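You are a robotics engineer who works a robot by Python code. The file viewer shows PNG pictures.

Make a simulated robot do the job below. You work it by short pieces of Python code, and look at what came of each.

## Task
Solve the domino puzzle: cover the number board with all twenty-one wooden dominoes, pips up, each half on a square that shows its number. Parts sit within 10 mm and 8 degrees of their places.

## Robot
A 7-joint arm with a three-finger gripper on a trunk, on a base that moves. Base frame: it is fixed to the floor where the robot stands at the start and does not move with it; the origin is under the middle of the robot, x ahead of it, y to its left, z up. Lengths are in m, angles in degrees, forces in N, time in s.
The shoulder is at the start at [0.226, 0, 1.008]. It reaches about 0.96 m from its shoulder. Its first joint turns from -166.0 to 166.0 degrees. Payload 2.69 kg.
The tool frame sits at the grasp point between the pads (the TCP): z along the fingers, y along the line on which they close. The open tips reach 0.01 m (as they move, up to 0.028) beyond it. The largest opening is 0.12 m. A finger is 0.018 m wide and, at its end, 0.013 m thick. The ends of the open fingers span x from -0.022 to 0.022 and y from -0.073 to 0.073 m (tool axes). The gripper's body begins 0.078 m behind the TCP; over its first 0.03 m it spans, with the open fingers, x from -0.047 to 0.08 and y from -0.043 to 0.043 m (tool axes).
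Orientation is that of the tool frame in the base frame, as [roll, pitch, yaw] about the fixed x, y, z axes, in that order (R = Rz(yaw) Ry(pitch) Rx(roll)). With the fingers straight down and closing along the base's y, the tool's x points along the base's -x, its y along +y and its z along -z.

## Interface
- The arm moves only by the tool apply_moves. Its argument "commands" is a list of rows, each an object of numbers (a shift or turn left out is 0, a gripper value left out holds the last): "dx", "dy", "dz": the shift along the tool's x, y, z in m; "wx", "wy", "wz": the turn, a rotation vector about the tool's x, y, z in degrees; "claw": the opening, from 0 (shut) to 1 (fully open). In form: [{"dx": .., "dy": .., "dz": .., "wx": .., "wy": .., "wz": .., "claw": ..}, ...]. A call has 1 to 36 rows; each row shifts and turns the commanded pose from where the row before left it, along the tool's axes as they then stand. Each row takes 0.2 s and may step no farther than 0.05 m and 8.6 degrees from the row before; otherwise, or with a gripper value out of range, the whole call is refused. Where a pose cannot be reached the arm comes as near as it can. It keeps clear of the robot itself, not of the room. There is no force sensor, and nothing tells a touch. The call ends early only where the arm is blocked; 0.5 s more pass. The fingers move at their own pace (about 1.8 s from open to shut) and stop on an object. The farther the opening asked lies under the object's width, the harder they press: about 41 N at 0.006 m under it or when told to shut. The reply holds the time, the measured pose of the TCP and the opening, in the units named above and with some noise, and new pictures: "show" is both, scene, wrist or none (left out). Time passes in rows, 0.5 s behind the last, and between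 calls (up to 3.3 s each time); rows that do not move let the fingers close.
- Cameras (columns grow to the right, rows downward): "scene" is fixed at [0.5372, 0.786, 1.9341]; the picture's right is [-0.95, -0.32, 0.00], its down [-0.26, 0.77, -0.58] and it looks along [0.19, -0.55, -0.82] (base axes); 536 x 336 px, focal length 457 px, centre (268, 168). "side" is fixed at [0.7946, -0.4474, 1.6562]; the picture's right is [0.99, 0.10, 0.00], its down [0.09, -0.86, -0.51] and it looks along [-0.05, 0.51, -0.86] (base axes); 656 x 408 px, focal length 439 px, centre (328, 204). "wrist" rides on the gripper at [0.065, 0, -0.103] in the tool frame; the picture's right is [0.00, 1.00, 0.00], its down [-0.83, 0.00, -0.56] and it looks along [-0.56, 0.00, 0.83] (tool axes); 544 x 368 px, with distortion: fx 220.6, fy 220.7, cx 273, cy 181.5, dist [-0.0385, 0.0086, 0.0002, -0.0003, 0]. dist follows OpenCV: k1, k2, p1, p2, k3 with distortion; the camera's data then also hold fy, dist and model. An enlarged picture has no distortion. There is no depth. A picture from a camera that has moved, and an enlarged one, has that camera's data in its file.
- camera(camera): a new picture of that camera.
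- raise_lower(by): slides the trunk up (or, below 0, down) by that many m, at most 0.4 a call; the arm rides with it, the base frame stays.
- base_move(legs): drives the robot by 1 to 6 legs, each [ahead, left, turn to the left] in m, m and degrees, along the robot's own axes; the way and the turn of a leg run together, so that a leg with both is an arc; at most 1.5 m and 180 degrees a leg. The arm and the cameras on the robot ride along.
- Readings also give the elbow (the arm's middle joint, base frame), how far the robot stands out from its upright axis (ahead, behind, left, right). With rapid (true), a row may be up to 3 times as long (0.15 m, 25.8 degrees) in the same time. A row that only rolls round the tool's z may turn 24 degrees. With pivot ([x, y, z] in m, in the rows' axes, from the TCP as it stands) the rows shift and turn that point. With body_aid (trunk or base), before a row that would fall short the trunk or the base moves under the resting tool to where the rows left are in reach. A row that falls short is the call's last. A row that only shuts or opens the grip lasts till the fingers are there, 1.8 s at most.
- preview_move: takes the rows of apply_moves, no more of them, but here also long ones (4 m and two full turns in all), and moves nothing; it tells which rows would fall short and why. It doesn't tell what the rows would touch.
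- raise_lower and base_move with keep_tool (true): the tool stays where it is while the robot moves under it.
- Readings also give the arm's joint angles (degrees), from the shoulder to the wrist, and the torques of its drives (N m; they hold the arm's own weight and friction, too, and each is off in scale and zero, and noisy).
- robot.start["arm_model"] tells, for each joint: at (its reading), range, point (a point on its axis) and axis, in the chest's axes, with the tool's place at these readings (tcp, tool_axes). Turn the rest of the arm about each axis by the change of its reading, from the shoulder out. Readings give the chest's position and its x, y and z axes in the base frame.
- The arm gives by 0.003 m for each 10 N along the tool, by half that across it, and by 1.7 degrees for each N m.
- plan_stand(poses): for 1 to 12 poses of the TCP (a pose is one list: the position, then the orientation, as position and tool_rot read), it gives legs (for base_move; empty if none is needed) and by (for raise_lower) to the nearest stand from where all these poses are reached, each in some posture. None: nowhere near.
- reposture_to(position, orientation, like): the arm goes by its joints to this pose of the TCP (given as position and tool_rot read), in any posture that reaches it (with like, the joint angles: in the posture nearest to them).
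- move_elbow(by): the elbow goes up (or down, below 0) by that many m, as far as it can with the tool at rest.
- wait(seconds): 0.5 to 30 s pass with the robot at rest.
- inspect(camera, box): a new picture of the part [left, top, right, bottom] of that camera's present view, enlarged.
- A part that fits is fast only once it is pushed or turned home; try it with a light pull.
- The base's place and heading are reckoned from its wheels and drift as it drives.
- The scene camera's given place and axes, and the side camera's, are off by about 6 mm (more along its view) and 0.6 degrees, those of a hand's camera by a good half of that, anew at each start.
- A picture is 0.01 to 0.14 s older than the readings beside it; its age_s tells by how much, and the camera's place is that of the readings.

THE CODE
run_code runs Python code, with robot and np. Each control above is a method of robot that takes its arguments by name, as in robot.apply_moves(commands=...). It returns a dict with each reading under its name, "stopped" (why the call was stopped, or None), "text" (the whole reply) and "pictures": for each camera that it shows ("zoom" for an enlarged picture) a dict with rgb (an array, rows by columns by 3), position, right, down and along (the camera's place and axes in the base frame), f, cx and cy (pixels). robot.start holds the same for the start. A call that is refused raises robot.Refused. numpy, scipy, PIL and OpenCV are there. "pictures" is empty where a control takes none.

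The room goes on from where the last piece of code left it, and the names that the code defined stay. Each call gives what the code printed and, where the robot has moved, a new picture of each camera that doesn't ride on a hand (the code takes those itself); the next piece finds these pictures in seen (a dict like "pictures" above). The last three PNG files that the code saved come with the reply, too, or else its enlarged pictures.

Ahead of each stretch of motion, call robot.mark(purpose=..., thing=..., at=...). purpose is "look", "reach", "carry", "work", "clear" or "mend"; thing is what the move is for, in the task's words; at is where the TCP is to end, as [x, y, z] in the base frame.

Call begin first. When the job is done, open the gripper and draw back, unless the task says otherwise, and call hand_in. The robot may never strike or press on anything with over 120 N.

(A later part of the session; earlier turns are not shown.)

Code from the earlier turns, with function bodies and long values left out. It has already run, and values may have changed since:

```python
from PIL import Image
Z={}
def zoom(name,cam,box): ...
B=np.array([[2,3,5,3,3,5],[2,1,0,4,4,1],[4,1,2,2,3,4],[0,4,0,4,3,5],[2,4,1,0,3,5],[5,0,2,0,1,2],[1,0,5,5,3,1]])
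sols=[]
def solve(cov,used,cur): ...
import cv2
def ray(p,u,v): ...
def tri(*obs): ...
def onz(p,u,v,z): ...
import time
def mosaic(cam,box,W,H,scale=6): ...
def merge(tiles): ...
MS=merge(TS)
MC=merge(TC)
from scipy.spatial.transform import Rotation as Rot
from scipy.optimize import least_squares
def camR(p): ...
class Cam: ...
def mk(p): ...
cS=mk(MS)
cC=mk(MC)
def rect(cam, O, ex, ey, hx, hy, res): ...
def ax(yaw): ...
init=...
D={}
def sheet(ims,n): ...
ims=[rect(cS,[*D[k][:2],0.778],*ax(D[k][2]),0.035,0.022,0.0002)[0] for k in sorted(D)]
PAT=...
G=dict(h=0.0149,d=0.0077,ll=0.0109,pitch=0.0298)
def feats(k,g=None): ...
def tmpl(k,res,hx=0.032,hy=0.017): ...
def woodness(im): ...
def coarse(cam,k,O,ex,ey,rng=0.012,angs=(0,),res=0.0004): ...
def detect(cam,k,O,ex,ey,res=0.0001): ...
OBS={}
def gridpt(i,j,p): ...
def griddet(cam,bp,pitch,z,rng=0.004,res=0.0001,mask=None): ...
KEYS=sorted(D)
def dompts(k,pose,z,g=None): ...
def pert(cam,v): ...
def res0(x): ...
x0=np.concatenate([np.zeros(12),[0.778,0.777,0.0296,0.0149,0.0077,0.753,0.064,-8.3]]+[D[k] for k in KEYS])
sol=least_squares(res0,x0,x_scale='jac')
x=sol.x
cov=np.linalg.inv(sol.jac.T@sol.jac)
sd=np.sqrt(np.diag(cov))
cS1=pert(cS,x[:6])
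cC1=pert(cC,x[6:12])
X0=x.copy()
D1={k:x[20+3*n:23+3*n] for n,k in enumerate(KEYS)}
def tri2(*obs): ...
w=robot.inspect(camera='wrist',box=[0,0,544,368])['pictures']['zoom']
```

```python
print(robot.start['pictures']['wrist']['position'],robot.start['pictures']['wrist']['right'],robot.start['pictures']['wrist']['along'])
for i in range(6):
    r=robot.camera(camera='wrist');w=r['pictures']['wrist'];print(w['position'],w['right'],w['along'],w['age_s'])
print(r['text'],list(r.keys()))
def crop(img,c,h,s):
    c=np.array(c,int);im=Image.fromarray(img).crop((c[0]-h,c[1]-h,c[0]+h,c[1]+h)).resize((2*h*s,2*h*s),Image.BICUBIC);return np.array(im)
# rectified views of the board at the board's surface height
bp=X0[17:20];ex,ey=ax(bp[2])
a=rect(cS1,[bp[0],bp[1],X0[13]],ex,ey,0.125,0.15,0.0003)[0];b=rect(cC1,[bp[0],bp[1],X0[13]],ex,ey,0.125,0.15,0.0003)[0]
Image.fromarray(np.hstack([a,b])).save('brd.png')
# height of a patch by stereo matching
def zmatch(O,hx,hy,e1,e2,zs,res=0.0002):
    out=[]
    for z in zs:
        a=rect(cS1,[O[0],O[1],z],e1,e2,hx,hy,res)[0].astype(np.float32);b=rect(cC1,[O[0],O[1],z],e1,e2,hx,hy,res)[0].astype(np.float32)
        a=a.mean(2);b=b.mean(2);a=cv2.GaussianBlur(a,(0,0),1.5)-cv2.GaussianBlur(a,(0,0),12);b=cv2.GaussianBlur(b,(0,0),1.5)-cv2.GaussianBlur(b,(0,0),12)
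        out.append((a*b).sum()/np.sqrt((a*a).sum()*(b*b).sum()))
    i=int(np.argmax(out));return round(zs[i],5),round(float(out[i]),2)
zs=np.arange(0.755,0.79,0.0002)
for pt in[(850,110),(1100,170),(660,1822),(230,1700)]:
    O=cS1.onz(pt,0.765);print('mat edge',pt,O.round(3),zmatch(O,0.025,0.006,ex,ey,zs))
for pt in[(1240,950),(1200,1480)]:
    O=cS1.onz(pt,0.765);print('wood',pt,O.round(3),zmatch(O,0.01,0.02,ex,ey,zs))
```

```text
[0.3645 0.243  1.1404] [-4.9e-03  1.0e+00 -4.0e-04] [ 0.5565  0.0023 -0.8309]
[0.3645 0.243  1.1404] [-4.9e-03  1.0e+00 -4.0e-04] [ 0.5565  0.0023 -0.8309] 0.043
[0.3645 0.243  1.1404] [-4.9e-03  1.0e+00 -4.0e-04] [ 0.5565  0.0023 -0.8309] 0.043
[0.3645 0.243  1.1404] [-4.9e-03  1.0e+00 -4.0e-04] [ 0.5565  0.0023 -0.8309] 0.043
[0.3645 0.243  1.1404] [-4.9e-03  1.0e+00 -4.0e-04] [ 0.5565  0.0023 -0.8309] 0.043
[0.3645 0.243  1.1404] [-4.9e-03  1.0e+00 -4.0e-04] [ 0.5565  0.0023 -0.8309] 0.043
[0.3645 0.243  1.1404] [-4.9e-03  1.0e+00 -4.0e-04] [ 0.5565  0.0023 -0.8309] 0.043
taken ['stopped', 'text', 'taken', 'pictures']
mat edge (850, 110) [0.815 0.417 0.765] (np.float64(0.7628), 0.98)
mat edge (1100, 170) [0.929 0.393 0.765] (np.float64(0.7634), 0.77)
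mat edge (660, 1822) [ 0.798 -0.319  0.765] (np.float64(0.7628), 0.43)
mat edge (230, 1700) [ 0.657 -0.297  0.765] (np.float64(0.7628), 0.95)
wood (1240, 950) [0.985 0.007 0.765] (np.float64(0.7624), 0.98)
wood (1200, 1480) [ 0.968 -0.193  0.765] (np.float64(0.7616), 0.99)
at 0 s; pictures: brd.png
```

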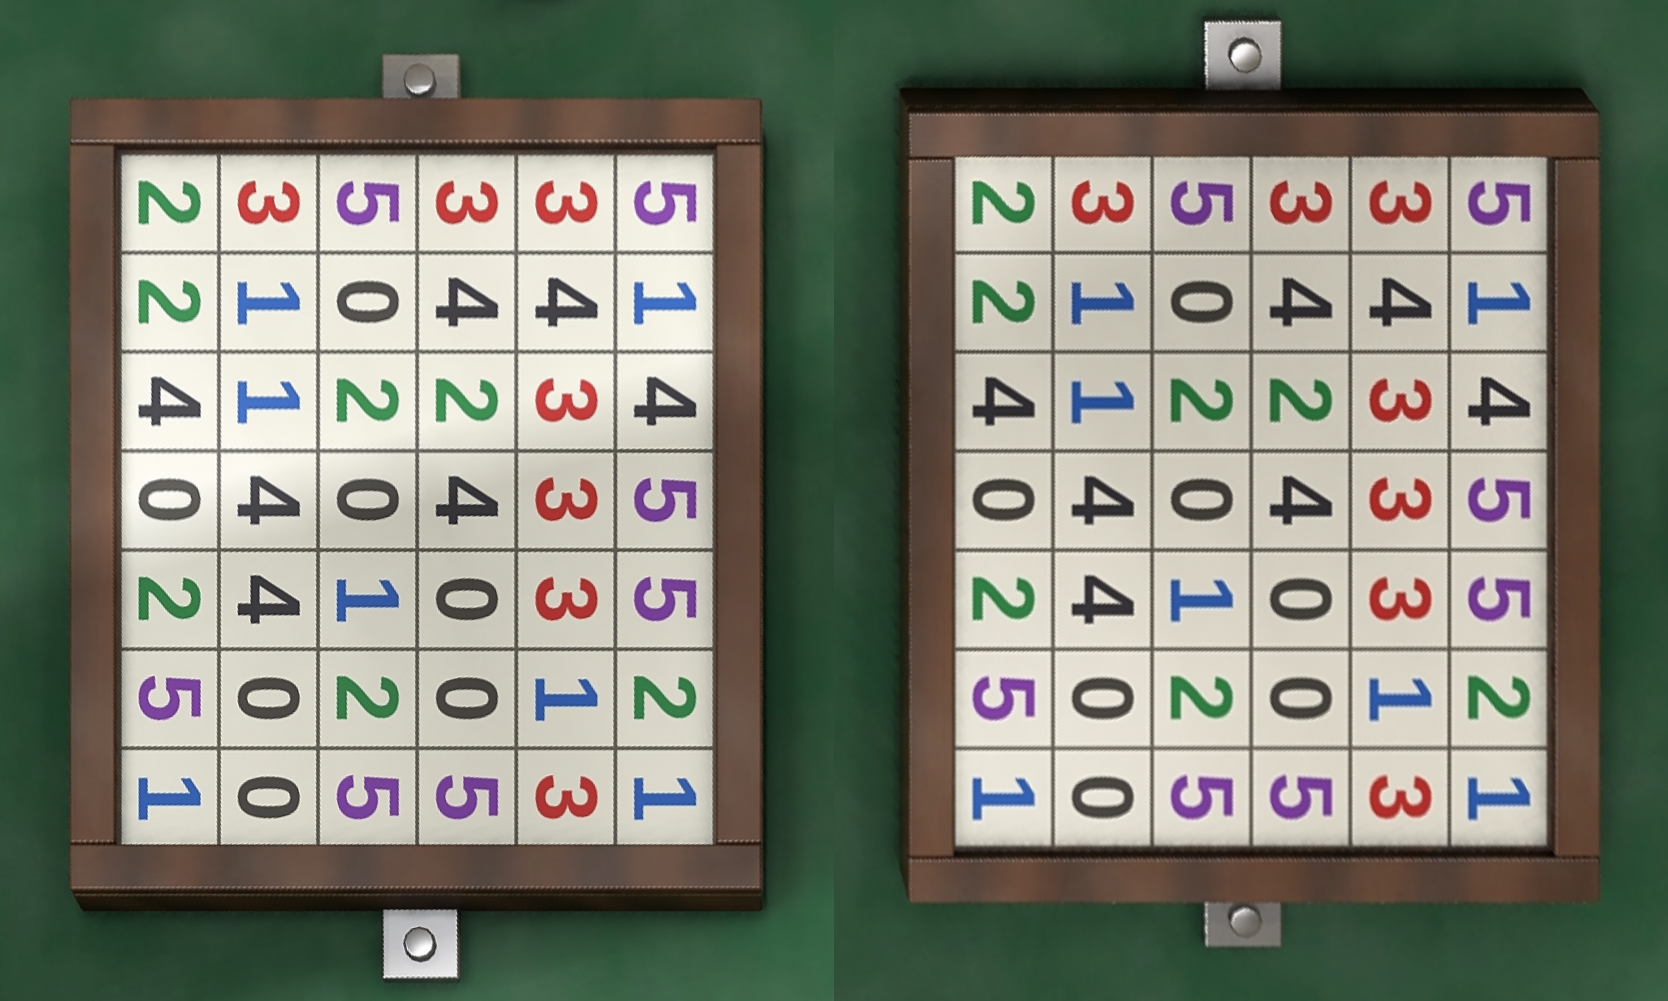

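```python
SOL=sols[0]
def wrap(a): return (a+180)%360-180
CELLS={};TB={}
for a,b in SOL:
    if B[a]>B[b]: a,b=b,a
    k=(int(B[a]),int(B[b]));CELLS[k]=(a,b)
    ca=np.array([a[1]-2.5,3-a[0]]);cb=np.array([b[1]-2.5,3-b[0]]);d=cb-ca
    TB[k]=np.array([*(ca+cb)/2,np.degrees(np.arctan2(d[1],d[0]))])   # in cells, board frame
def target(k,bp,pitch):
    ex,ey=ax(bp[2]);p=np.array([bp[0],bp[1],0])+TB[k][0]*pitch*ex+TB[k][1]*pitch*ey
    return np.array([p[0],p[1],wrap(bp[2]+TB[k][2])])
def poly(c,yaw,x0,x1,y0,y1):
    ex,ey=ax(yaw);return np.array([np.array(c[:2])+x*ex[:2]+y*ey[:2] for x,y in((x0,y0),(x1,y0),(x1,y1),(x0,y1))])
def pdist(P,Q):
    # signed separation (SAT); exact enough
    best=-1
    for R_ in(P,Q):
        for i in range(4):
            e=R_[(i+1)%4]-R_[i];n=np.array([e[1],-e[0]])/np.linalg.norm(e);a=P@n;b=Q@n
            best=max(best,b.min()-a.max(),a.min()-b.max())
    return best
def fingers(c,psi,gap):
    # psi: azimuth of the tool's -x ; tool y = ey(psi). Two fingers at +y, one at -y
    return [poly(c,psi,-0.022,0.022,gap/2,gap/2+0.0135),poly(c,psi,-0.009,0.009,-gap/2-0.0135,-gap/2)]
def dpoly(p): return poly(p,p[2],-0.029,0.029,-0.014,0.014)
for k in KEYS:
    t=target(k,X0[17:20],X0[14]);d=D1[k];turn=wrap(t[2]-d[2])
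    if k[0]==k[1]: turn=(turn+90)%180-90
    cl=[]
    for off,gap in((0,0.04),(180,0.04),(90,0.07),(270,0.07)):
        m=min((min(pdist(f,dpoly(D1[j])) for f in fingers(d,d[2]+off,gap)),j) for j in KEYS if j!=k);cl.append(f"{m[0]*1000:.0f}{m[1]}")
    print(k,CELLS[k],d.round(3),t.round(3),'turn',round(turn),cl)
zoom('w_f1','wrist',[85,140,205,245]);zoom('w_f2','wrist',[345,120,495,260])
```

```text
(0, 0) ((5, 1), (6, 1)) [ 0.75  -0.166  5.985] [ 7.0100e-01 -7.0000e-03 -9.8133e+01] turn 76 ['12(0, 2)', '10(0, 2)', '5(1, 5)', '18(1, 5)']
(0, 1) ((5, 3), (5, 4)) [ 0.63  -0.211 22.607] [ 7.770e-01 -3.000e-03 -8.133e+00] turn -31 ['8(1, 2)', '13(1, 5)', '-1(1, 5)', '-6(1, 5)']
(0, 2) ((3, 0), (4, 0)) [   0.743   -0.242 -101.851] [ 6.8000e-01  5.6000e-02 -9.8133e+01] turn 4 ['5(1, 5)', '3(1, 5)', '8(0, 0)', '12(0, 0)']
(0, 3) ((4, 3), (4, 4)) [  0.899  -0.135 -77.643] [ 0.781  0.026 -8.133] turn 70 ['17(3, 3)', '16(3, 3)', '20(4, 5)', '20(4, 5)']
(0, 4) ((3, 2), (3, 3)) [  0.956   0.214 -72.162] [ 0.756  0.06  -8.133] turn 64 ['22(2, 5)', '17(4, 4)', '-3(2, 5)', '-4(1, 4)']
(0, 5) ((1, 2), (0, 2)) [  0.87   -0.261 173.981] [ 0.752  0.136 81.867] turn -92 ['26(2, 3)', '31(2, 3)', '0(2, 3)', '-0(2, 3)']
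(1, 1) ((1, 1), (2, 1)) [  0.709   0.383 -92.537] [  0.718   0.11  -98.133] turn -6 ['27(2, 2)', '32(2, 2)', '26(5, 5)', '26(5, 5)']
(1, 2) ((4, 2), (5, 2)) [ 0.648 -0.135 85.113] [ 7.3500e-01  1.8000e-02 -9.8133e+01] turn 177 ['38(0, 1)', '29(0, 1)', '2(0, 1)', '2(0, 1)']
(1, 3) ((6, 5), (6, 4)) [ 0.762  0.272 81.976] [ 8.02000e-01 -3.70000e-02  1.71867e+02] turn 90 ['11(5, 5)', '10(3, 4)', '7(2, 2)', '7(2, 2)']
(1, 4) ((1, 5), (1, 4)) [ 0.95   0.136 51.404] [8.23000e-01 1.10000e-01 1.71867e+02] turn 120 ['16(0, 4)', '29(0, 4)', '9(0, 4)', '-1(0, 4)']
(1, 5) ((6, 0), (5, 0)) [  0.69   -0.226 -93.144] [ 6.7200e-01 -3.0000e-03  8.1867e+01] turn 175 ['1(0, 1)', '-5(0, 1)', '7(0, 0)', '13(0, 2)']
(2, 2) ((2, 2), (2, 3)) [ 0.8    0.35  26.241] [ 0.76   0.089 -8.133] turn -34 ['33(1, 3)', '20(1, 3)', '1(2, 4)', '0(2, 4)']
(2, 3) ((0, 0), (0, 1)) [ 0.805 -0.24  92.072] [ 0.71   0.157 -8.133] turn -100 ['3(0, 5)', '1(0, 5)', '5(3, 3)', '1(3, 3)']
(2, 4) ((1, 0), (2, 0)) [  0.878   0.352 133.325] [  0.689   0.115 -98.133] turn 129 ['9(2, 2)', '22(2, 2)', '5(4, 4)', '6(2, 2)']
(2, 5) ((5, 5), (4, 5)) [  0.966   0.294 -74.661] [8.2300e-01 5.0000e-03 8.1867e+01] turn 157 ['31(4, 4)', '23(0, 4)', '9(0, 4)', '-4(0, 4)']
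(3, 3) ((2, 4), (3, 4)) [  0.833  -0.161 -91.416] [ 8.0200e-01  6.8000e-02 -9.8133e+01] turn -7 ['18(0, 3)', '19(0, 0)', '4(2, 3)', '2(2, 3)']
(3, 4) ((0, 3), (1, 3)) [   0.818    0.243 -115.237] [  0.781   0.131 -98.133] turn 17 ['11(1, 3)', '7(1, 3)', '15(4, 4)', '19(1, 3)']
(3, 5) ((0, 4), (0, 5)) [9.0600e-01 4.0000e-02 8.8076e+01] [ 0.827  0.14  -8.133] turn -96 ['39(4, 5)', '26(4, 5)', '1(4, 5)', '9(4, 5)']
(4, 4) ((3, 1), (4, 1)) [  0.89    0.266 -81.444] [ 7.1000e-01  5.2000e-02 -9.8133e+01] turn -17 ['13(0, 4)', '13(3, 4)', '6(2, 4)', '6(2, 4)']
(4, 5) ((2, 5), (3, 5)) [ 0.913 -0.037 35.433] [ 8.3200e-01  6.4000e-02 -9.8133e+01] turn -134 ['7(3, 5)', '15(3, 5)', '25(0, 3)', '13(3, 5)']
(5, 5) ((6, 2), (6, 3)) [  0.699   0.279 -88.294] [ 0.743 -0.028 -8.133] turn 80 ['12(1, 3)', '14(1, 3)', '26(1, 1)', '21(1, 3)']
at 0 s; pictures: w_f1.png, w_f2.png
```

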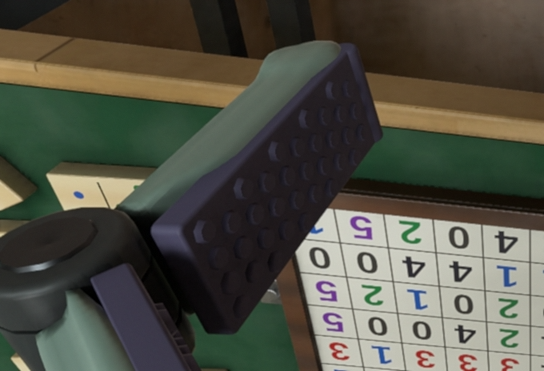

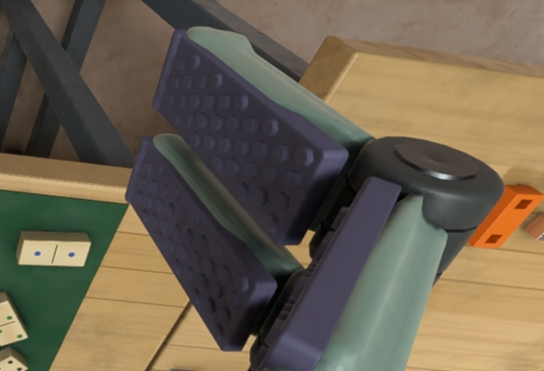

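```python
AM=robot.start['arm_model']
def Rtool(psi): 
    a=np.radians(psi);return np.array([[-np.cos(a),-np.sin(a),0],[-np.sin(a),np.cos(a),0],[0,0,-1.]])
def Rread(r): return Rot.from_euler('xyz',r['tool_rot'],degrees=True).as_matrix()
P0=np.array(robot.start['position']);R0=Rread(robot.start)
for nm,pts,y in(('w_f1',[(352,43),(382,138),(183,228),(234,332)],-0.06),('w_f2',[(176,29),(153,108),(146,137),(126,198)],0.06)):
    c=mk(Z[nm])
    for uv in pts:
        d=R0.T@(c.R@np.array([*c.norm(uv),1]));o=R0.T@(c.t-P0);print(nm,(o+d*(y-o[1])/d[1]).round(4))
print('cam in tool',o,(R0.T@c.R).round(4))
def fk(q):
    R=np.eye(3);t=np.zeros(3);pts=[]
    for i in range(7):
        a=np.array(AM['axis'][i]);a=a/np.linalg.norm(a);p=np.array(AM['point'][i]);Ri=Rot.from_rotvec(a*np.radians(q[i]-AM['at'][i])).as_matrix()
        pts.append(R@p+t);t=R@(p-Ri@p)+t;R=R@Ri
    return R@np.array(AM['tcp'])+t,R@np.array(AM['tool_axes']).T,pts
RNG=np.array(AM['range'])
def ik(p,psi,chest,j2=108,q0=None):
    def f(q):
        a,R,_=fk(q);return np.r_[(a+chest-p)*100,Rot.from_matrix(R@Rtool(psi).T).as_rotvec()*30,(q[1]-j2)*0.002]
    s=least_squares(f,np.array(q0 if q0 is not None else [50,105,-55,110,110,-95,50-psi],float));return s.x,np.abs(s.fun[:6]).max()
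for dx,dy in((0.12,0.06),):
    ch=np.array([0.1255+dx,dy,1.0084]);J7={}
    for k in KEYS:
        t=target(k,X0[17:20],X0[14]);q,e=ik(np.array([*D1[k][:2],0.82]),0,ch);q2,e2=ik(np.array([*t[:2],0.82]),0,ch);J7[k]=(q[6],q2[6])
        print(k,q.round(0),round(e,3),q2.round(0),round(e2,3))
print(robot.plan_stand(poses=[[*D1[k][:2].round(3).tolist(),0.81,180,0,180] for k in[(2,5),(0,5),(0,1),(1,1),(1,4),(2,4)]]+[[0.672,0,0.82,180,0,180],[0.69,0.115,0.82,180,0,180]])['text'])
```

```text
w_f1 [ 0.0101 -0.06    0.0072]
w_f1 [-0.0086 -0.06    0.0079]
w_f1 [ 0.0101 -0.06   -0.039 ]
w_f1 [-0.0062 -0.06   -0.0392]
w_f2 [0.0228 0.06   0.009 ]
w_f2 [0.0045 0.06   0.0086]
w_f2 [-0.0026  0.06    0.0078]
w_f2 [-0.0208  0.06    0.0084]
cam in tool [ 0.0647 -0.0006 -0.1039] [[ 4.900e-03 -8.308e-01 -5.565e-01]
 [ 1.000e+00  4.300e-03  2.300e-03]
 [ 5.000e-04 -5.565e-01  8.308e-01]]
(0, 0) [ 85. 108. -95. 111. 105. -79.  24.] 0.0 [ 77. 108. -90. 131. 104. -78.  52.] 0.0
(0, 1) [107. 108. -92. 125. 104. -79.  16.] 0.0 [ 67. 108. -94. 117. 105. -79.  48.] 0.0
(0, 2) [ 89. 108. -98. 103. 106. -79.  12.] 0.0 [ 70. 108. -89. 135. 104. -78.  64.] 0.0
(0, 3) [  59.  108. -104.   82.  110.  -79.   19.] 0.0 [ 63. 108. -94. 116. 105. -79.  51.] 0.0
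(0, 4) [  18.  108. -109.   70.  114.  -79.   46.] 0.0 [ 61. 108. -93. 122. 104. -79.  58.] 0.0
(0, 5) [  67.  108. -107.   74.  112.  -79.    3.] 0.0 [ 50. 108. -93. 121. 104. -79.  69.] 0.0
(1, 1) [ 11. 108. -97. 106. 106. -79.  92.] 0.0 [ 57. 108. -91. 128. 104. -78.  69.] 0.0
(1, 2) [ 99. 108. -90. 131. 104. -78.  30.] 0.0 [ 69. 108. -92. 125. 104. -79.  54.] 0.0
(1, 3) [ 28. 108. -96. 110. 105. -79.  80.] 0.0 [ 67. 108. -96. 110. 105. -79.  41.] 0.0
(1, 4) [  29.  108. -107.   76.  112.  -79.   42.] 0.0 [ 48. 108. -96. 107. 106. -79.  57.] 0.0
(1, 5) [ 97. 108. -95. 114. 105. -79.  15.] 0.0 [ 80. 108. -88. 136. 104. -78.  54.] 0.0
(2, 2) [  14.  108. -100.   94.  108.  -79.   77.] 0.0 [ 57. 108. -93. 121. 104. -79.  62.] 0.0
(2, 3) [  78.  108. -101.   92.  108.  -79.   10.] 0.0 [ 50. 108. -91. 128. 104. -78.  76.] 0.0
(2, 4) [   8.  108. -106.   76.  112.  -79.   64.] 0.0 [ 59. 108. -89. 133. 104. -78.  73.] 0.0
(2, 5) [   5.  108. -116.   57.  120.  -79.   45.] 0.0 [ 60. 108. -96. 107. 106. -79.  45.] 0.0
(3, 3) [  71.  108. -100.   95.  107.  -79.   21.] 0.0 [ 55. 108. -95. 112. 105. -79.  55.] 0.0
(3, 4) [ 29. 108. -98. 102. 106. -79.  70.] 0.0 [ 49. 108. -94. 115. 105. -79.  65.] 0.0
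(3, 5) [  46.  108. -102.   89.  109.  -79.   40.] 0.0 [ 43. 108. -97. 106. 106. -79.  60.] 0.0
(4, 4) [  20.  108. -104.   84.  110.  -79.   60.] 0.0 [ 67. 108. -90. 130. 104. -78.  61.] 0.0
(4, 5) [  51.  108. -103.   85.  109.  -79.   30.] 0.0 [ 52. 108. -97. 106. 106. -79.  51.] 0.0
(5, 5) [ 29. 108. -93. 120. 104. -79.  90.] 0.0 [ 74. 108. -92. 122. 104. -79.  46.] 0.0
legs: [[0.225, 0.075, 0.0]]
by: -0.1
at 0 s; pictures: scene, side
```

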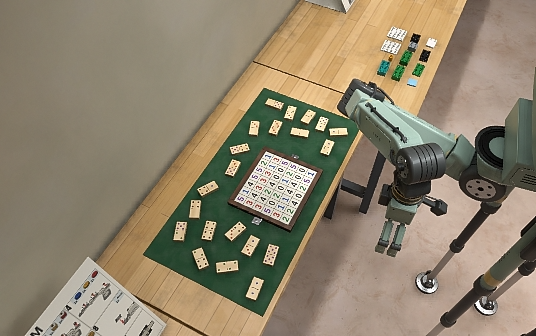

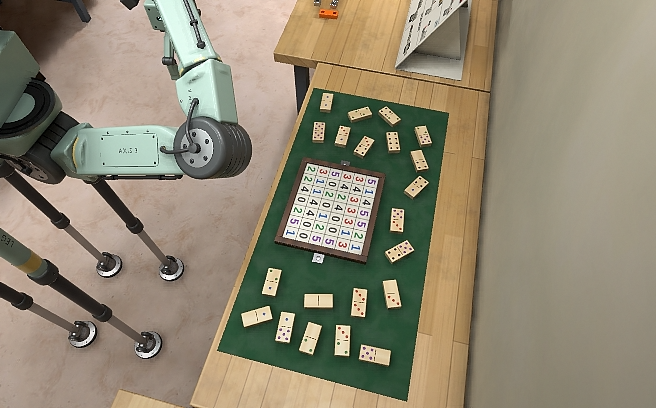

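```python
import random
TG={k:target(k,X0[17:20],X0[14]) for k in KEYS}
OPT={}
for k in KEYS:
    o=[]
    for a in(0,180,-180,360,-360):
        pp=D1[k][2]+a
        if abs(J7[k][0]-pp)>150: continue
        turn=wrap(TG[k][2]-D1[k][2])
        for tn in ([turn,turn-180,turn+180] if k[0]==k[1] else [turn,turn-360,turn+360]):
            if abs(tn)>200: continue
            if abs(J7[k][1]-(pp+tn))>158: continue
            blk=frozenset(j for j in KEYS if j!=k and min(pdist(f,dpoly(D1[j])) for f in fingers(D1[k],pp,0.04))<0.005)
            nb=frozenset(j for j in KEYS if j!=k and min(pdist(f,dpoly(TG[j])) for f in fingers(TG[k],pp+tn,0.036))<0.003)
            o.append((pp,pp+tn,blk,nb))
    OPT[k]=o;print(k,[(round(a),round(b),list(c)) for a,b,c,d in o])
def cost(order,ret=False):
    done=set();best={(0.0):(0,[])};pos=np.array([0.56,0.3]);
    for k in order:
        new={};d1=np.linalg.norm(D1[k][:2]-pos);d2=np.linalg.norm(D1[k][:2]-TG[k][:2])
        for pp,pl,blk,nb in OPT[k]:
            c0=(100*len(blk-done))+(3 if nb&done else 0)+max(d2/0.17,abs(pl-pp)/60)+abs(pl-pp)/200
            c,path=min(((c+max(d1/0.17,abs(pp-ps)/60)+abs(pp-ps)/200,path) for ps,(c,path) in best.items()),key=lambda t:t[0])
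            if pl not in new or new[pl][0]>c+c0: new[pl]=(c+c0,path+[(k,pp,pl,bool(nb&done),len(blk-done))])
        best=new;done.add(k);pos=TG[k][:2]
    c,path=min(best.values(),key=lambda t:t[0])
    return (c,path) if ret else c
random.seed(1);t0=time.time();bestall=None
while time.time()-t0<40:
    o=KEYS[:];random.shuffle(o);c=cost(o);N=9000
    for it in range(N):
        T=2.0*(0.02)**(it/N);n=o[:];i=random.randrange(21);x_=n.pop(i);n.insert(random.randrange(21),x_)
        if random.random()<0.3: i,j=random.sample(range(21),2);n[i],n[j]=n[j],n[i]
        c2=cost(n)
        if c2<c or random.random()<np.exp((c-c2)/T): o,c=n,c2
    if bestall is None or c<bestall[0]: bestall=(c,o)
    print(round(c,1),end=' ')
c,PLAN=cost(bestall[1],True)
for k,pp,pl,dr,bl in PLAN: print(k,CELLS[k],round(pp),round(pl),'drop' if dr else 'set',bl)
```

```text
(0, 0) [(6, -98, []), (6, 82, [])]
(0, 1) [(23, -8, [])]
(0, 2) [(78, 82, [(1, 5)])]
(0, 3) [(-78, -8, []), (102, 172, [])]
(0, 4) [(-72, -8, []), (108, 172, [])]
(0, 5) []
(1, 1) [(87, 82, [])]
(1, 2) [(85, -98, []), (-95, 82, [])]
(1, 3) [(82, 172, [])]
(1, 4) [(51, 172, [])]
(1, 5) [(-93, 82, [(0, 1), (0, 2)]), (87, -98, [(0, 1)])]
(2, 2) [(26, -8, []), (26, 172, []), (206, 172, [])]
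(2, 3) [(92, -8, [(0, 5)])]
(2, 4) [(-47, 82, [])]
(2, 5) [(-75, 82, [])]
(3, 3) [(-91, -98, []), (-91, 82, []), (89, 82, []), (89, -98, [])]
(3, 4) [(65, 82, [])]
(3, 5) [(88, -8, [])]
(4, 4) [(-81, 82, []), (99, 82, [])]
(4, 5) [(35, -98, [])]
(5, 5) [(92, 172, []), (92, -8, [])]
Traceback (most recent call last):
  File "code12", line 30, in <module>
    o=KEYS[:];random.shuffle(o);c=cost(o);N=9000
                                  ~~~~^^^
  File "code12", line 23, in cost
    c,path=min(((c+max(d1/0.17,abs(pp-ps)/60)+abs(pp-ps)/200,path) for ps,(c,path) in best.items()),key=lambda t:t[0])
           ~~~^^^^^^^^^^^^^^^^^^^^^^^^^^^^^^^^^^^^^^^^^^^^^^^^^^^^^^^^^^^^^^^^^^^^^^^^^^^^^^^^^^^^^^^^^^^^^^^^^^^^^^^^
ValueError: min() iterable argument is empty
at 0 s; pictures: none, as the robot has not moved
```

```python
for j2 in(100,108,116,122): print(j2,ik(np.array([*TG[0,5][:2],0.82]),-98.1,np.array([0.2455,0.06,1.0084]),j2)[0].round(0))
OPT[0,5]=[]
for k in [(0,5)]:
    pp=D1[k][2]-180;pl=TG[k][2]-180
    blk=frozenset(j for j in KEYS if j!=k and min(pdist(f,dpoly(D1[j])) for f in fingers(D1[k],pp,0.04))<0.005)
    nb=frozenset(j for j in KEYS if j!=k and min(pdist(f,dpoly(TG[j])) for f in fingers(TG[k],pl,0.036))<0.003)
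    OPT[k].append((pp,pl,blk,nb))
random.seed(1);t0=time.time();bestall=None
while time.time()-t0<45:
    o=KEYS[:];random.shuffle(o);c=cost(o);N=9000
    for it in range(N):
        T=2.0*(0.02)**(it/N);n=o[:];i=random.randrange(21);x_=n.pop(i);n.insert(random.randrange(21),x_)
        if random.random()<0.3: i,j=random.sample(range(21),2);n[i],n[j]=n[j],n[i]
        c2=cost(n)
        if c2<c or random.random()<np.exp((c-c2)/T): o,c=n,c2
    if bestall is None or c<bestall[0]: bestall=(c,o)
    print(round(c,1),end=' ')
c,PLAN=cost(bestall[1],True);print()
for k,pp,pl,dr,bl in PLAN: print(k,CELLS[k],round(pp),round(pl),'drop' if dr else 'set',bl)
```

```text
100 [ 51. 100. -88. 121. 100. -86. 168.]
108 [ 51. 108. -93. 121. 104. -79. 167.]
116 [ 50. 116. -98. 121. 109. -71. 164.]
122 [  49.  122. -102.  121.  114.  -65.  162.]
103.7 105.1 104.8 105.4 104.1 105.0 104.9 104.5 106.9 
(2, 2) ((2, 2), (2, 3)) 26 -8 set 0
(1, 4) ((1, 5), (1, 4)) 51 172 set 0
(5, 5) ((6, 2), (6, 3)) 92 -8 set 0
(0, 5) ((1, 2), (0, 2)) -6 -98 set 0
(1, 2) ((4, 2), (5, 2)) -95 82 set 0
(1, 3) ((6, 5), (6, 4)) 82 172 set 0
(2, 3) ((0, 0), (0, 1)) 92 -8 set 0
(2, 5) ((5, 5), (4, 5)) -75 82 set 0
(3, 5) ((0, 4), (0, 5)) 88 -8 drop 0
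(2, 4) ((1, 0), (2, 0)) -47 82 set 0
(1, 1) ((1, 1), (2, 1)) 87 82 drop 0
(4, 5) ((2, 5), (3, 5)) 35 -98 set 0
(0, 3) ((4, 3), (4, 4)) -78 -8 set 0
(0, 1) ((5, 3), (5, 4)) 23 -8 drop 0
(1, 5) ((6, 0), (5, 0)) 87 -98 set 0
(3, 3) ((2, 4), (3, 4)) -91 -98 drop 0
(0, 4) ((3, 2), (3, 3)) -72 -8 drop 0
(0, 0) ((5, 1), (6, 1)) 6 82 drop 0
(0, 2) ((3, 0), (4, 0)) 78 82 set 0
(3, 4) ((0, 3), (1, 3)) 65 82 drop 0
(4, 4) ((3, 1), (4, 1)) 99 82 drop 0
at 0 s; pictures: none, as the robot has not moved
```

```python
robot.mark(purpose="reach",thing="dominoes",at=[0.555,0.305,1.036])
r=robot.base_move(legs=[[0.125,0.062,0]])
print(r['text'])
LAST=r
```

```text
time_s: 1.6
position: [0.549, 0.3051, 1.0363]
tool_rot: [-180.0, 0.0, -179.9]
finger_gap: 0.1199
joint angles: [11.5, 101.5, -50.5, 121.8, 123.4, -115.2, 122.1]
joint torques: [-0.56, 9.61, 6.07, -4.59, -0.06, -0.03, -0.07]
elbow: [0.6919, 0.0221, 1.103]
trunk travel left (down, up): [-0.585, 0.028]
robot x, y, heading: [0.1205, 0.0654, 0.1]
stands out: [0.647, 0.306, 0.324, 0.306]
chest position: [0.2477, 0.0626, 1.0089]
chest axes: [[1.0, 0.0019, -0.0005], [-0.0019, 1.0, -0.0002], [0.0005, 0.0002, 1.0]]
at 2 s; pictures: scene, side
```

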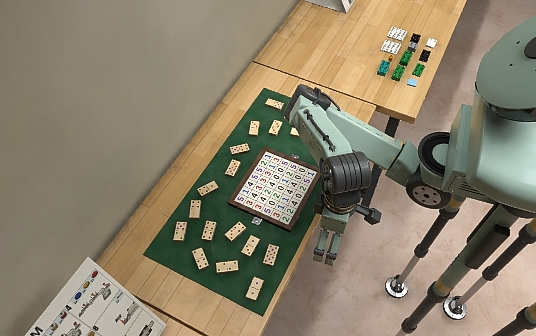

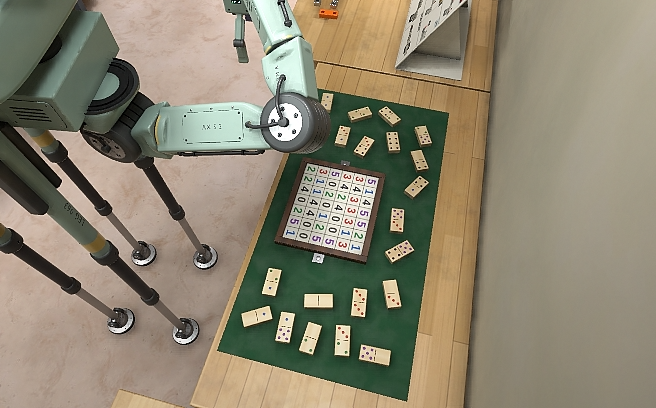

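```python
ZT,ZB,PITCH=X0[12],X0[13],X0[14];G.update(h=X0[15],d=X0[16]);BP=X0[17:20].copy()
STATE={k:np.array([*D1[k],ZT]) for k in KEYS}   # map frame: x,y,yaw,z of top
def wshot(box=(0,0,544,300),scale=3):
    return merge(mosaic('wrist',list(box),544,368,scale))
def visible(cam,P,m=0):
    Y=(P-cam.t)@cam.R
    if (Y[:,2]<0.02).any(): return False
    uv=cam.proj(P);H,W=cam.rgb.shape[:2];return uv.min()>-m and uv[:,0].max()<W+m and uv[:,1].max()<H+m
def gpt3(i,j):
    ex,ey=ax(BP[2]);g=gridpt(i,j,PITCH);return np.array([BP[0],BP[1],ZB])+g[0]*ex+g[1]*ey
def pnp(cam,P,U,sig=0.4,prior=(2.0,0.02)):
    def f(v):
        return np.r_[((pert(cam,v).proj(P)-U)/sig).ravel(),v[:3]/np.radians(prior[0]),v[3:]/prior[1]]
    s=least_squares(f,np.zeros(6),loss='soft_l1',x_scale=[1,1,1,.2,.2,.2]);c=pert(cam,s.x);e=np.linalg.norm(c.proj(P)-U,axis=1)
    return c,e,np.sqrt(np.diag(np.linalg.inv(s.jac.T@s.jac)))
PLACED=set()
def freecross(i,j):
    occ={c for k in PLACED for c in CELLS[k]}
    return not any((a,b) in occ for a in(i-1,i) for b in(j-1,j))
def locate(cam,skip=(),rng=0.012,maxd=0.45,verbose=True):
    for it in range(2):
        P=[];U=[];tags=[]
        for k,s in STATE.items():
            if k in skip: continue
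            O=np.array([s[0],s[1],s[3]])
            if np.linalg.norm(O-cam.t)>maxd or not visible(cam,O[None],-5): continue
            e1,e2=ax(s[2])
            if it==0:
                v,O,e1,e2=coarse(cam,k,O,e1,e2,rng=rng)
                if v<0.62: continue
            o=detect(cam,k,O,e1,e2);F=dompts(k,s,s[3])
            for i in o: P.append(F[i]);U.append(o[i]);tags.append(k)
        if it==1 or rng<=0.005:
            o=griddet(cam,BP,PITCH,ZB,rng=0.002 if it else 0.004,mask=freecross)
            for ij in o: P.append(gpt3(*ij));U.append(o[ij]);tags.append('g')
        P=np.array(P);U=np.array(U)
        c,e,sd=pnp(cam,P,U);keep=e<max(1.0,3*np.median(e))
        cam,e,sd=pnp(cam,P[keep],U[keep])
    if verbose: print('locate n',keep.sum(),'/',len(keep),'grid',tags.count('g'),'rms px',np.sqrt((e**2).mean()).round(2),'sd mm',(sd[3:]*1000).round(2))
    return cam,P[keep],U[keep]
w=wshot((0,100,544,310),4);Image.fromarray(w['rgb']).save('w.png')
c0=mk(w);c,P,U=locate(c0)
print(c.t-c0.t,np.degrees(Rot.from_matrix(c.R@c0.R.T).as_rotvec()))
Rr=Rread(LAST);print(Rr.T@(c0.t-LAST['position']),(Rr.T@c0.R).round(4))
VIEWS=[dict(given=(c0.R,c0.t),meas=(c.R,c.t),P=P,N=c.norm(U),f=c.f,read=(Rr,np.array(LAST['position'])))]
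```

```text
locate n 19 / 19 grid 3 rms px 0.03 sd mm [2.66 0.71 1.66]
[ 0.00286006 -0.00415587 -0.00079261] [-0.03894037 -0.40329906 -0.28077464]
[ 6.27000790e-02  9.43224085e-06 -1.03500000e-01] [[ 2.300e-03 -8.325e-01 -5.540e-01]
 [ 1.000e+00  2.500e-03  5.000e-04]
 [ 9.000e-04 -5.540e-01  8.325e-01]]
at 2 s; pictures: none, as the robot has not moved
```

View /workdir/runs/start0/w.png

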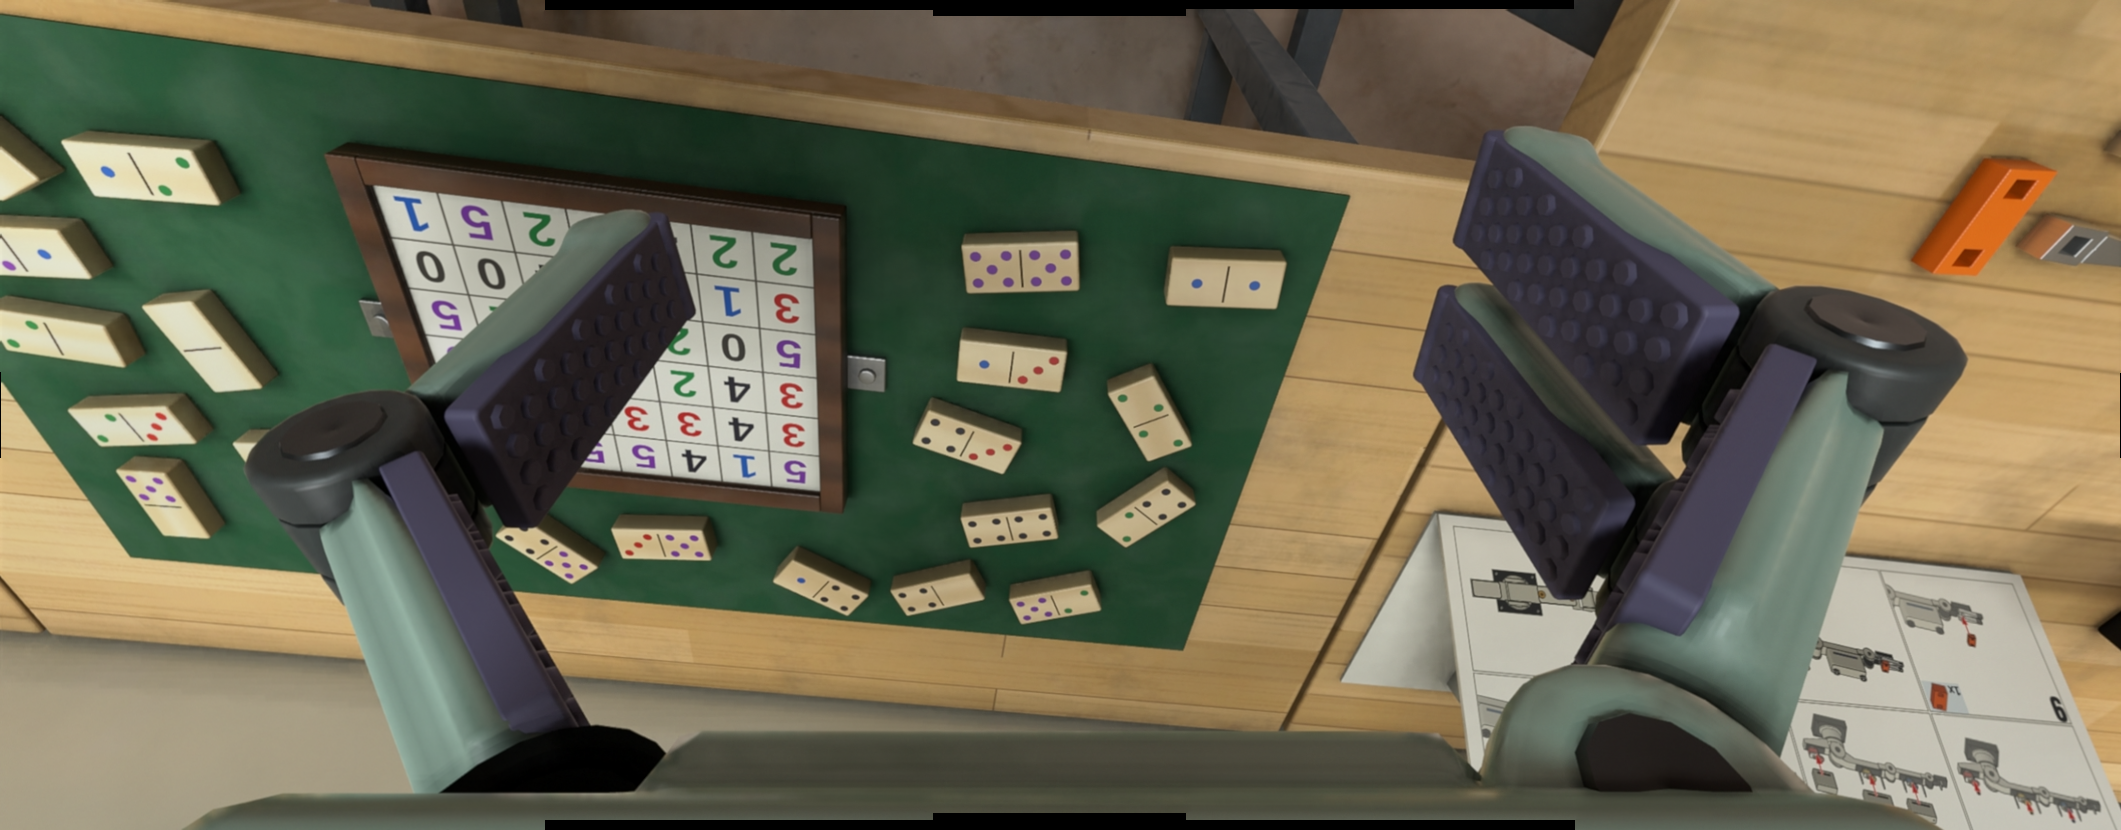

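```python
c,P,U=locate(c0,maxd=0.8)
print(c.t-c0.t,np.degrees(Rot.from_matrix(c.R@c0.R.T).as_rotvec()))
RCN=np.array([[0,-0.8324,-0.5542],[1,0,0],[0,-0.5542,0.8324]]);U_,_,V_=np.linalg.svd(RCN);RCN=U_@V_;TCN=np.array([0.065,0,-0.103])
def toolfrom(R,t): Rt=R@RCN.T;return Rt,t-Rt@TCN
Rg,pg=toolfrom(c0.R,c0.t);print(pg,Rot.from_matrix(Rg).as_euler('xyz',degrees=True))
CMD=dict(p=np.array([0.5510,0.3055,1.0367]),psi=0.1,claw=1.0)
VIEWS=[dict(given=(c0.R,c0.t),meas=(c.R,c.t),P=P,N=c.norm(U),f=c.f,read=(Rr,np.array(LAST['position'])),cmd=(CMD['p'].copy(),CMD['psi']))]
def ss(u): u=np.clip(u,0,1);return u*u*(3-2*u)
def trap(u,a=0.33):
    u=np.clip(u,0,1);v=1/(1-a)
    return np.where(u<a,v*u*u/(2*a),np.where(u>1-a,1-v*(1-u)**2/(2*a),v*(u-a/2)))
def torows(wps):
    rows=[];p=CMD['p'].copy();psi=CMD['psi']
    for q,ps,cl in wps:
        d=Rtool(psi).T@(np.asarray(q)-p)
        rows.append(dict(dx=float(d[0]),dy=float(d[1]),dz=float(d[2]),wz=float(-(ps-psi)),claw=float(cl)));p=np.asarray(q,float);psi=ps
    return rows
def go(wps,show='none'):
    global LAST
    rows=torows(wps);r=robot.apply_moves(commands=rows,show=show);LAST=r
    CMD.update(p=np.array(wps[-1][0],float),psi=wps[-1][1],claw=wps[-1][2])
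    e=np.array(r['position'])-CMD['p'];re=np.degrees(Rot.from_matrix(Rread(r)@Rtool(CMD['psi']).T).as_rotvec())
    print('t',r['time_s'],'rows',len(rows),'read-cmd mm',(e*1000).round(1),'deg',re.round(2),'gap',r['finger_gap'],'q',r['joint angles'],'chest z',r['chest position'][2],'STOP '+str(r['stopped']) if r['stopped'] else '')
    if r['stopped'] or np.linalg.norm(e)>0.006: print(r['text']);raise RuntimeError('move fell short')
    return r
def first_path(p1,psi1,cl1,N=12):
    p0=CMD['p'];w=[]
    for i in range(1,N+1):
        u=i/N;s=float(trap(u/0.9));sz=float(trap(u,0.4))
        w.append((np.array([*(p0[:2]+s*(p1[:2]-p0[:2])),p0[2]+sz*(p1[2]-p0[2])]),CMD['psi']+s*(psi1-CMD['psi']),CMD['claw']+(cl1-CMD['claw'])*min(1,u/0.6)))
    return w
k=(2,2);s=STATE[k]
wps=first_path(np.array([s[0]-0.002,s[1]+0.003,ZT+0.028+0.03]),s[2],0.04/0.12)
for r_ in torows(wps): print({a:round(b,3) for a,b in r_.items()})
print(robot.preview_move(commands=torows(wps))['text'])
```

```text
locate n 121 / 121 grid 3 rms px 0.07 sd mm [0.12 0.11 0.14]
[ 0.0030731  -0.00422542 -0.00072862] [-0.03290725 -0.37082769 -0.27479629]
[0.55127679 0.30517236 1.0367855 ] [-1.79948094e+02 -1.28210328e-02 -1.79765734e+02]
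{'dx': -0.005, 'dy': 0.001, 'dz': 0.003, 'wz': -0.507, 'claw': 0.907}
{'dx': -0.014, 'dy': 0.003, 'dz': 0.009, 'wz': -1.52, 'claw': 0.815}
{'dx': -0.024, 'dy': 0.004, 'dz': 0.015, 'wz': -2.534, 'claw': 0.722}
{'dx': -0.033, 'dy': 0.004, 'dz': 0.02, 'wz': -3.451, 'claw': 0.63}
{'dx': -0.035, 'dy': 0.002, 'dz': 0.026, 'wz': -3.613, 'claw': 0.537}
{'dx': -0.035, 'dy': -0.0, 'dz': 0.028, 'wz': -3.613, 'claw': 0.444}
{'dx': -0.035, 'dy': -0.003, 'dz': 0.028, 'wz': -3.613, 'claw': 0.352}
{'dx': -0.032, 'dy': -0.004, 'dz': 0.026, 'wz': -3.317, 'claw': 0.333}
{'dx': -0.022, 'dy': -0.004, 'dz': 0.02, 'wz': -2.331, 'claw': 0.333}
{'dx': -0.012, 'dy': -0.003, 'dz': 0.015, 'wz': -1.318, 'claw': 0.333}
{'dx': -0.003, 'dy': -0.001, 'dz': 0.009, 'wz': -0.324, 'claw': 0.333}
{'dx': 0.0, 'dy': 0.0, 'dz': 0.003, 'wz': -0.0, 'claw': 0.333}
every row is in reach
at 2 s; pictures: scene, side
```

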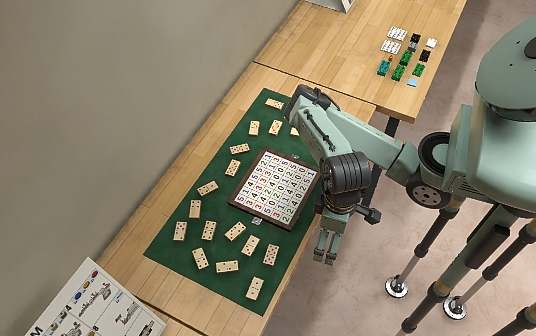

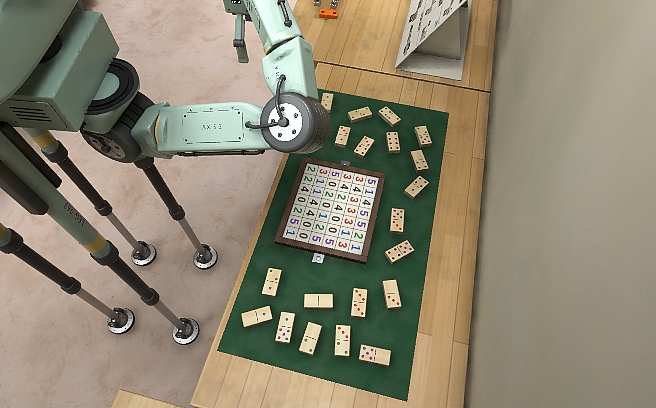

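```python
robot.mark(purpose="reach",thing="domino 2-2",at=[round(float(v),4) for v in (wps[-1][0][0],wps[-1][0][1],0.80)])
r=go(wps)
def look(skip=(),box=(60,0,484,290),scale=3,guess=None,rng=0.012,save='w.png'):
    w=wshot(box,scale);c0=mk(w)
    if save: Image.fromarray(w['rgb']).save(save)
    g=c0 if guess is None else Cam(guess[0],guess[1],c0.f,c0.cx,c0.cy,c0.rgb)
    c,P,U=locate(g,skip=skip,rng=rng)
    VIEWS.append(dict(given=(c0.R,c0.t),meas=(c.R,c.t),P=P,N=c.norm(U),f=c.f,read=(Rread(LAST),np.array(LAST['position'])),cmd=(CMD['p'].copy(),CMD['psi'])))
    Rg,pg=toolfrom(c0.R,c0.t)
    print('given-cmd mm',((pg-CMD['p'])*1000).round(2),'deg',np.degrees(Rot.from_matrix(Rg@Rtool(CMD['psi']).T).as_rotvec()).round(2),'| meas-given',((c.t-c0.t)*1000).round(2),np.degrees(Rot.from_matrix(c.R@c0.R.T).as_rotvec()).round(2))
    return c
c=look()
```

```text
t 4.4 rows 12 read-cmd mm [-1.2 -1.1 -0. ] deg [ 0.18  0.09 -0.24] gap 0.04 q [15.1, 95.0, -85.2, 95.1, 95.4, -94.1, 54.6] chest z 1.0066 
locate n 47 / 47 grid 0 rms px 0.08 sd mm [0.07 0.12 0.05]
given-cmd mm [-0.29 -0.31 -0.56] deg [ 0.23 -0.07  0.04] | meas-given [ 0.61 -4.26  1.73] [ 0.07 -0.35 -0.43]
at 4 s; pictures: scene, side, w.png
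```

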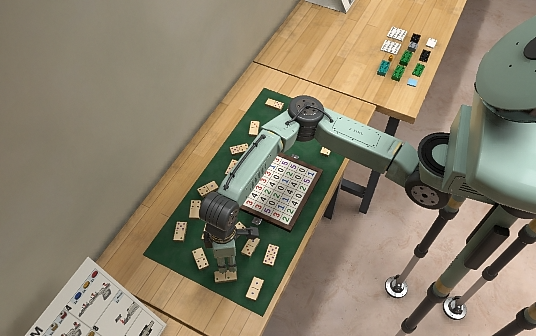

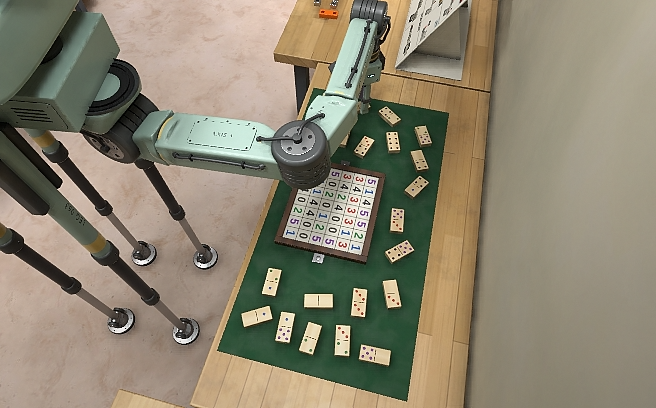

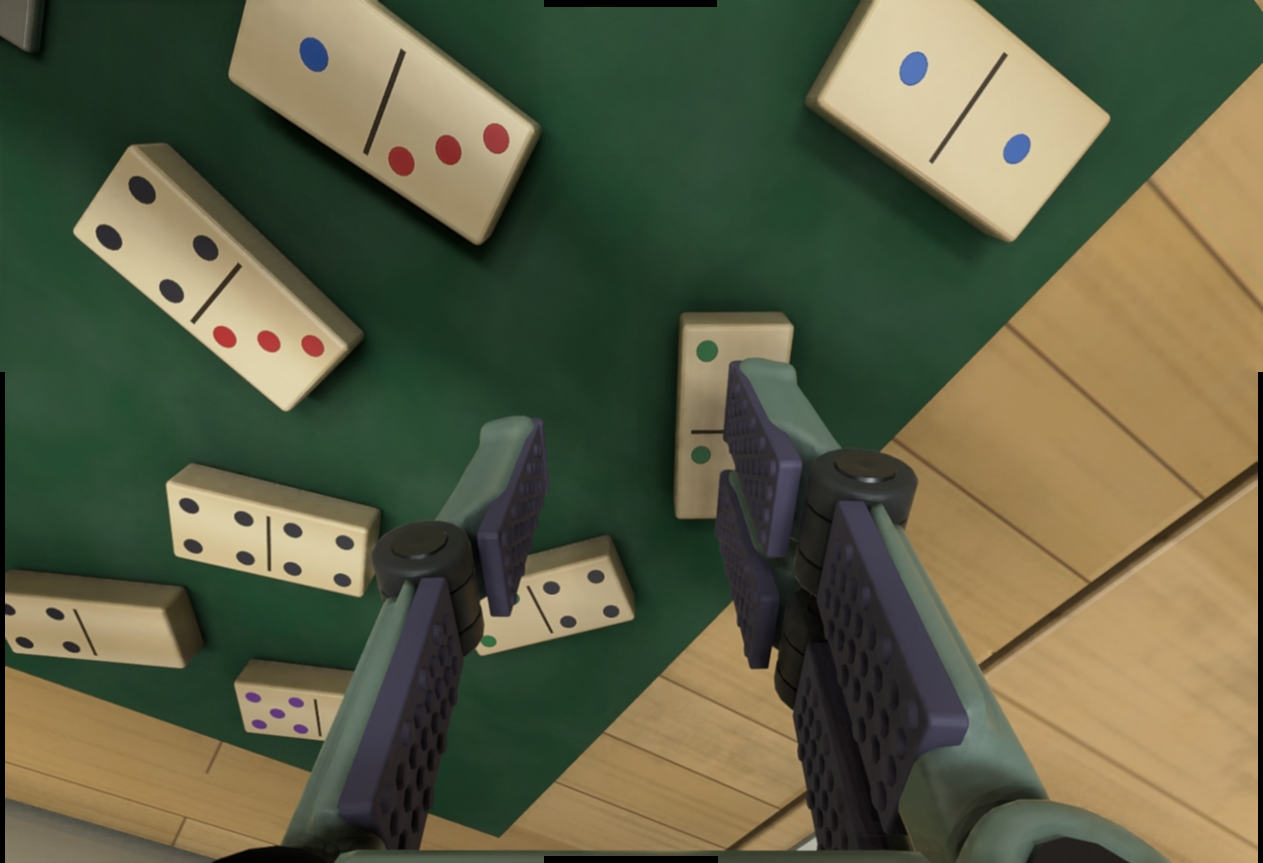

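```python
print(CMD,STATE[2,2],D1[2,2],LAST['position'])
p=zoom('chk','scene',[185,225,285,305])
cc=Cam(cC1.R,cC1.t,p['f'],p['cx'],p['cy'],p['rgb'])
im=p['rgb'].copy()
for k_ in KEYS:
    for uv in cc.proj(dompts(k_,STATE[k_],ZT)): cv2.circle(im,(int(uv[0]),int(uv[1])),2,(255,0,255),-1)
Image.fromarray(im).save('chk.png')
im=c.rgb.copy()
for k_ in KEYS:
    Pq=dompts(k_,STATE[k_],ZT)
    if visible(c,Pq,300):
        for uv in c.proj(Pq): cv2.circle(im,(int(uv[0]),int(uv[1])),3,(255,0,255),-1)
Image.fromarray(im).save('chk2.png')
```

```text
{'p': array([0.79819929, 0.35340546, 0.83544778]), 'psi': np.float64(26.240514509765646), 'claw': 0.33333333333333337} [ 0.80019929  0.35040546 26.24051451  0.77744778] [ 0.80019929  0.35040546 26.24051451] [0.797, 0.3523, 0.8354]
at 4 s; pictures: chk.png, chk2.png
```

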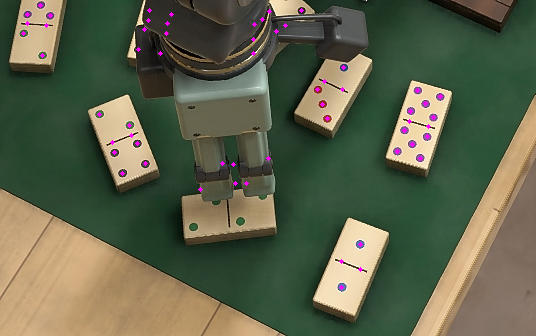

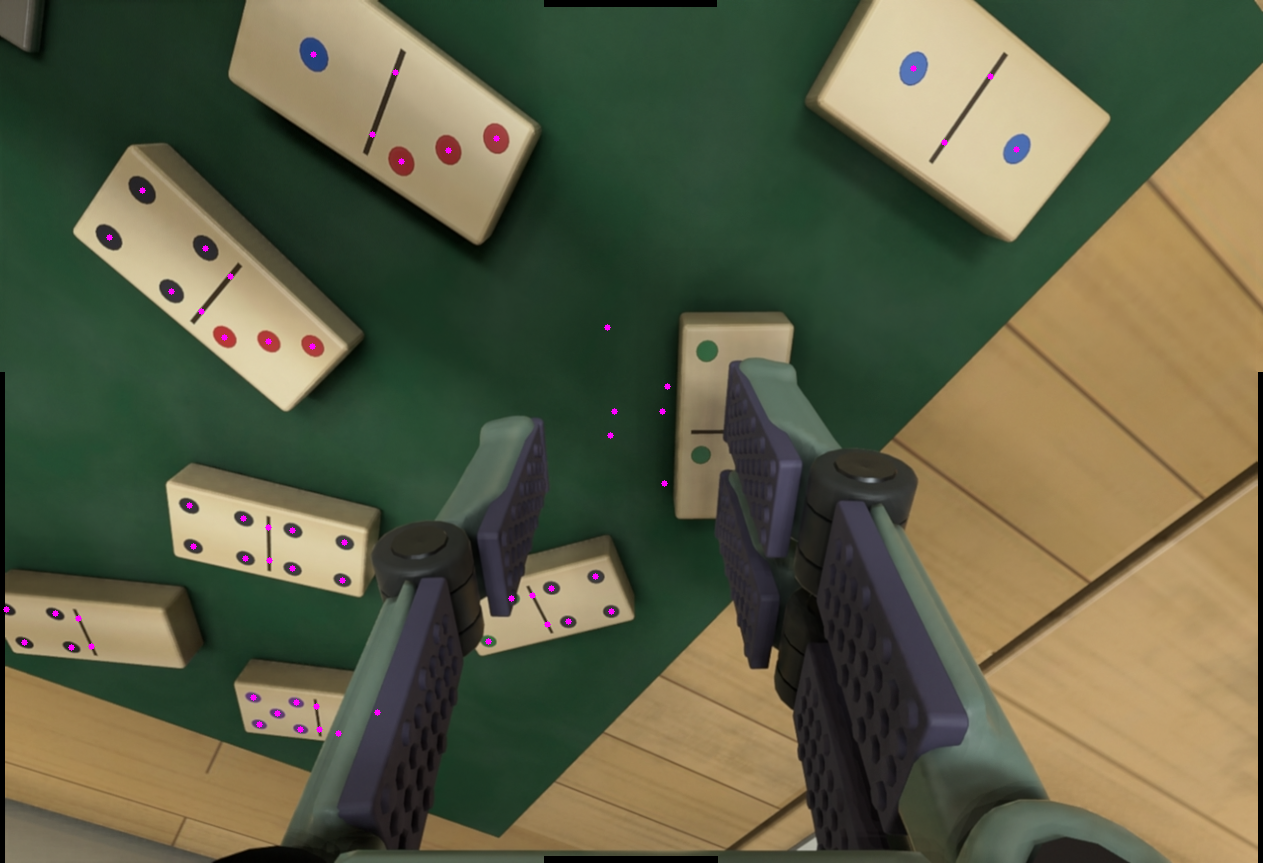

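```python
def fitdom(k,cams,s0,rng=0.012,angs=(0,),freez=False,minv=0.5):
    obs=[];vs=[]
    for cam in cams:
        O=np.array([s0[0],s0[1],s0[3]])
        if not visible(cam,O[None],-3): continue
        v,O,e1,e2=coarse(cam,k,O,*ax(s0[2]),rng=rng,angs=angs);vs.append(round(v,2))
        if v<minv: continue
        o=detect(cam,k,O,e1,e2)
        if o: obs.append((cam,o))
    n=sum(len(o) for _,o in obs)
    if n<2: return None,n,vs
    def f(v): return np.concatenate([(cam.proj(dompts(k,v,v[3] if freez else s0[3])[list(o)])-np.array(list(o.values()))).ravel() for cam,o in obs]+[[(v[3]-s0[3])*10]])
    s=least_squares(f,np.array(s0,float),x_scale=[.001,.001,1,.001],loss='soft_l1',f_scale=0.5)
    return s.x,n,(vs,round(float(np.sqrt(np.mean(s.fun**2))),2))
ex,ey=ax(26.2);g=STATE[2,2].copy();g[:2]+=0.026*ey[:2]+0.006*ex[:2]
for cams in([c],[cc],[c,cc]): print(fitdom((2,2),cams,g,rng=0.006,angs=(-2,0,2),minv=0.3,freez=len(cams)>1))
pw=robot.inspect(camera='wrist',box=[227,115,317.67,176.33])['pictures']['zoom'];Image.fromarray(cv2.resize(pw['rgb'],None,fx=2,fy=2,interpolation=cv2.INTER_CUBIC)).save('tips.png')
ps=robot.inspect(camera='scene',box=[185,235,274.33,291])['pictures']['zoom'];Image.fromarray(cv2.resize(ps['rgb'],None,fx=2,fy=2,interpolation=cv2.INTER_CUBIC)).save('tips2.png')
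```

```text
(array([ 0.79439579,  0.37609821, 26.26246823,  0.77744778]), 2, ([0.53], 0.02))
(array([ 0.79459149,  0.37528993, 26.34028679,  0.77744778]), 2, ([0.79], 0.01))
(array([ 0.79414455,  0.37578186, 26.12375429,  0.77852334]), 4, ([0.53, 0.79], 0.25))
at 4 s; pictures: tips.png, tips2.png
```

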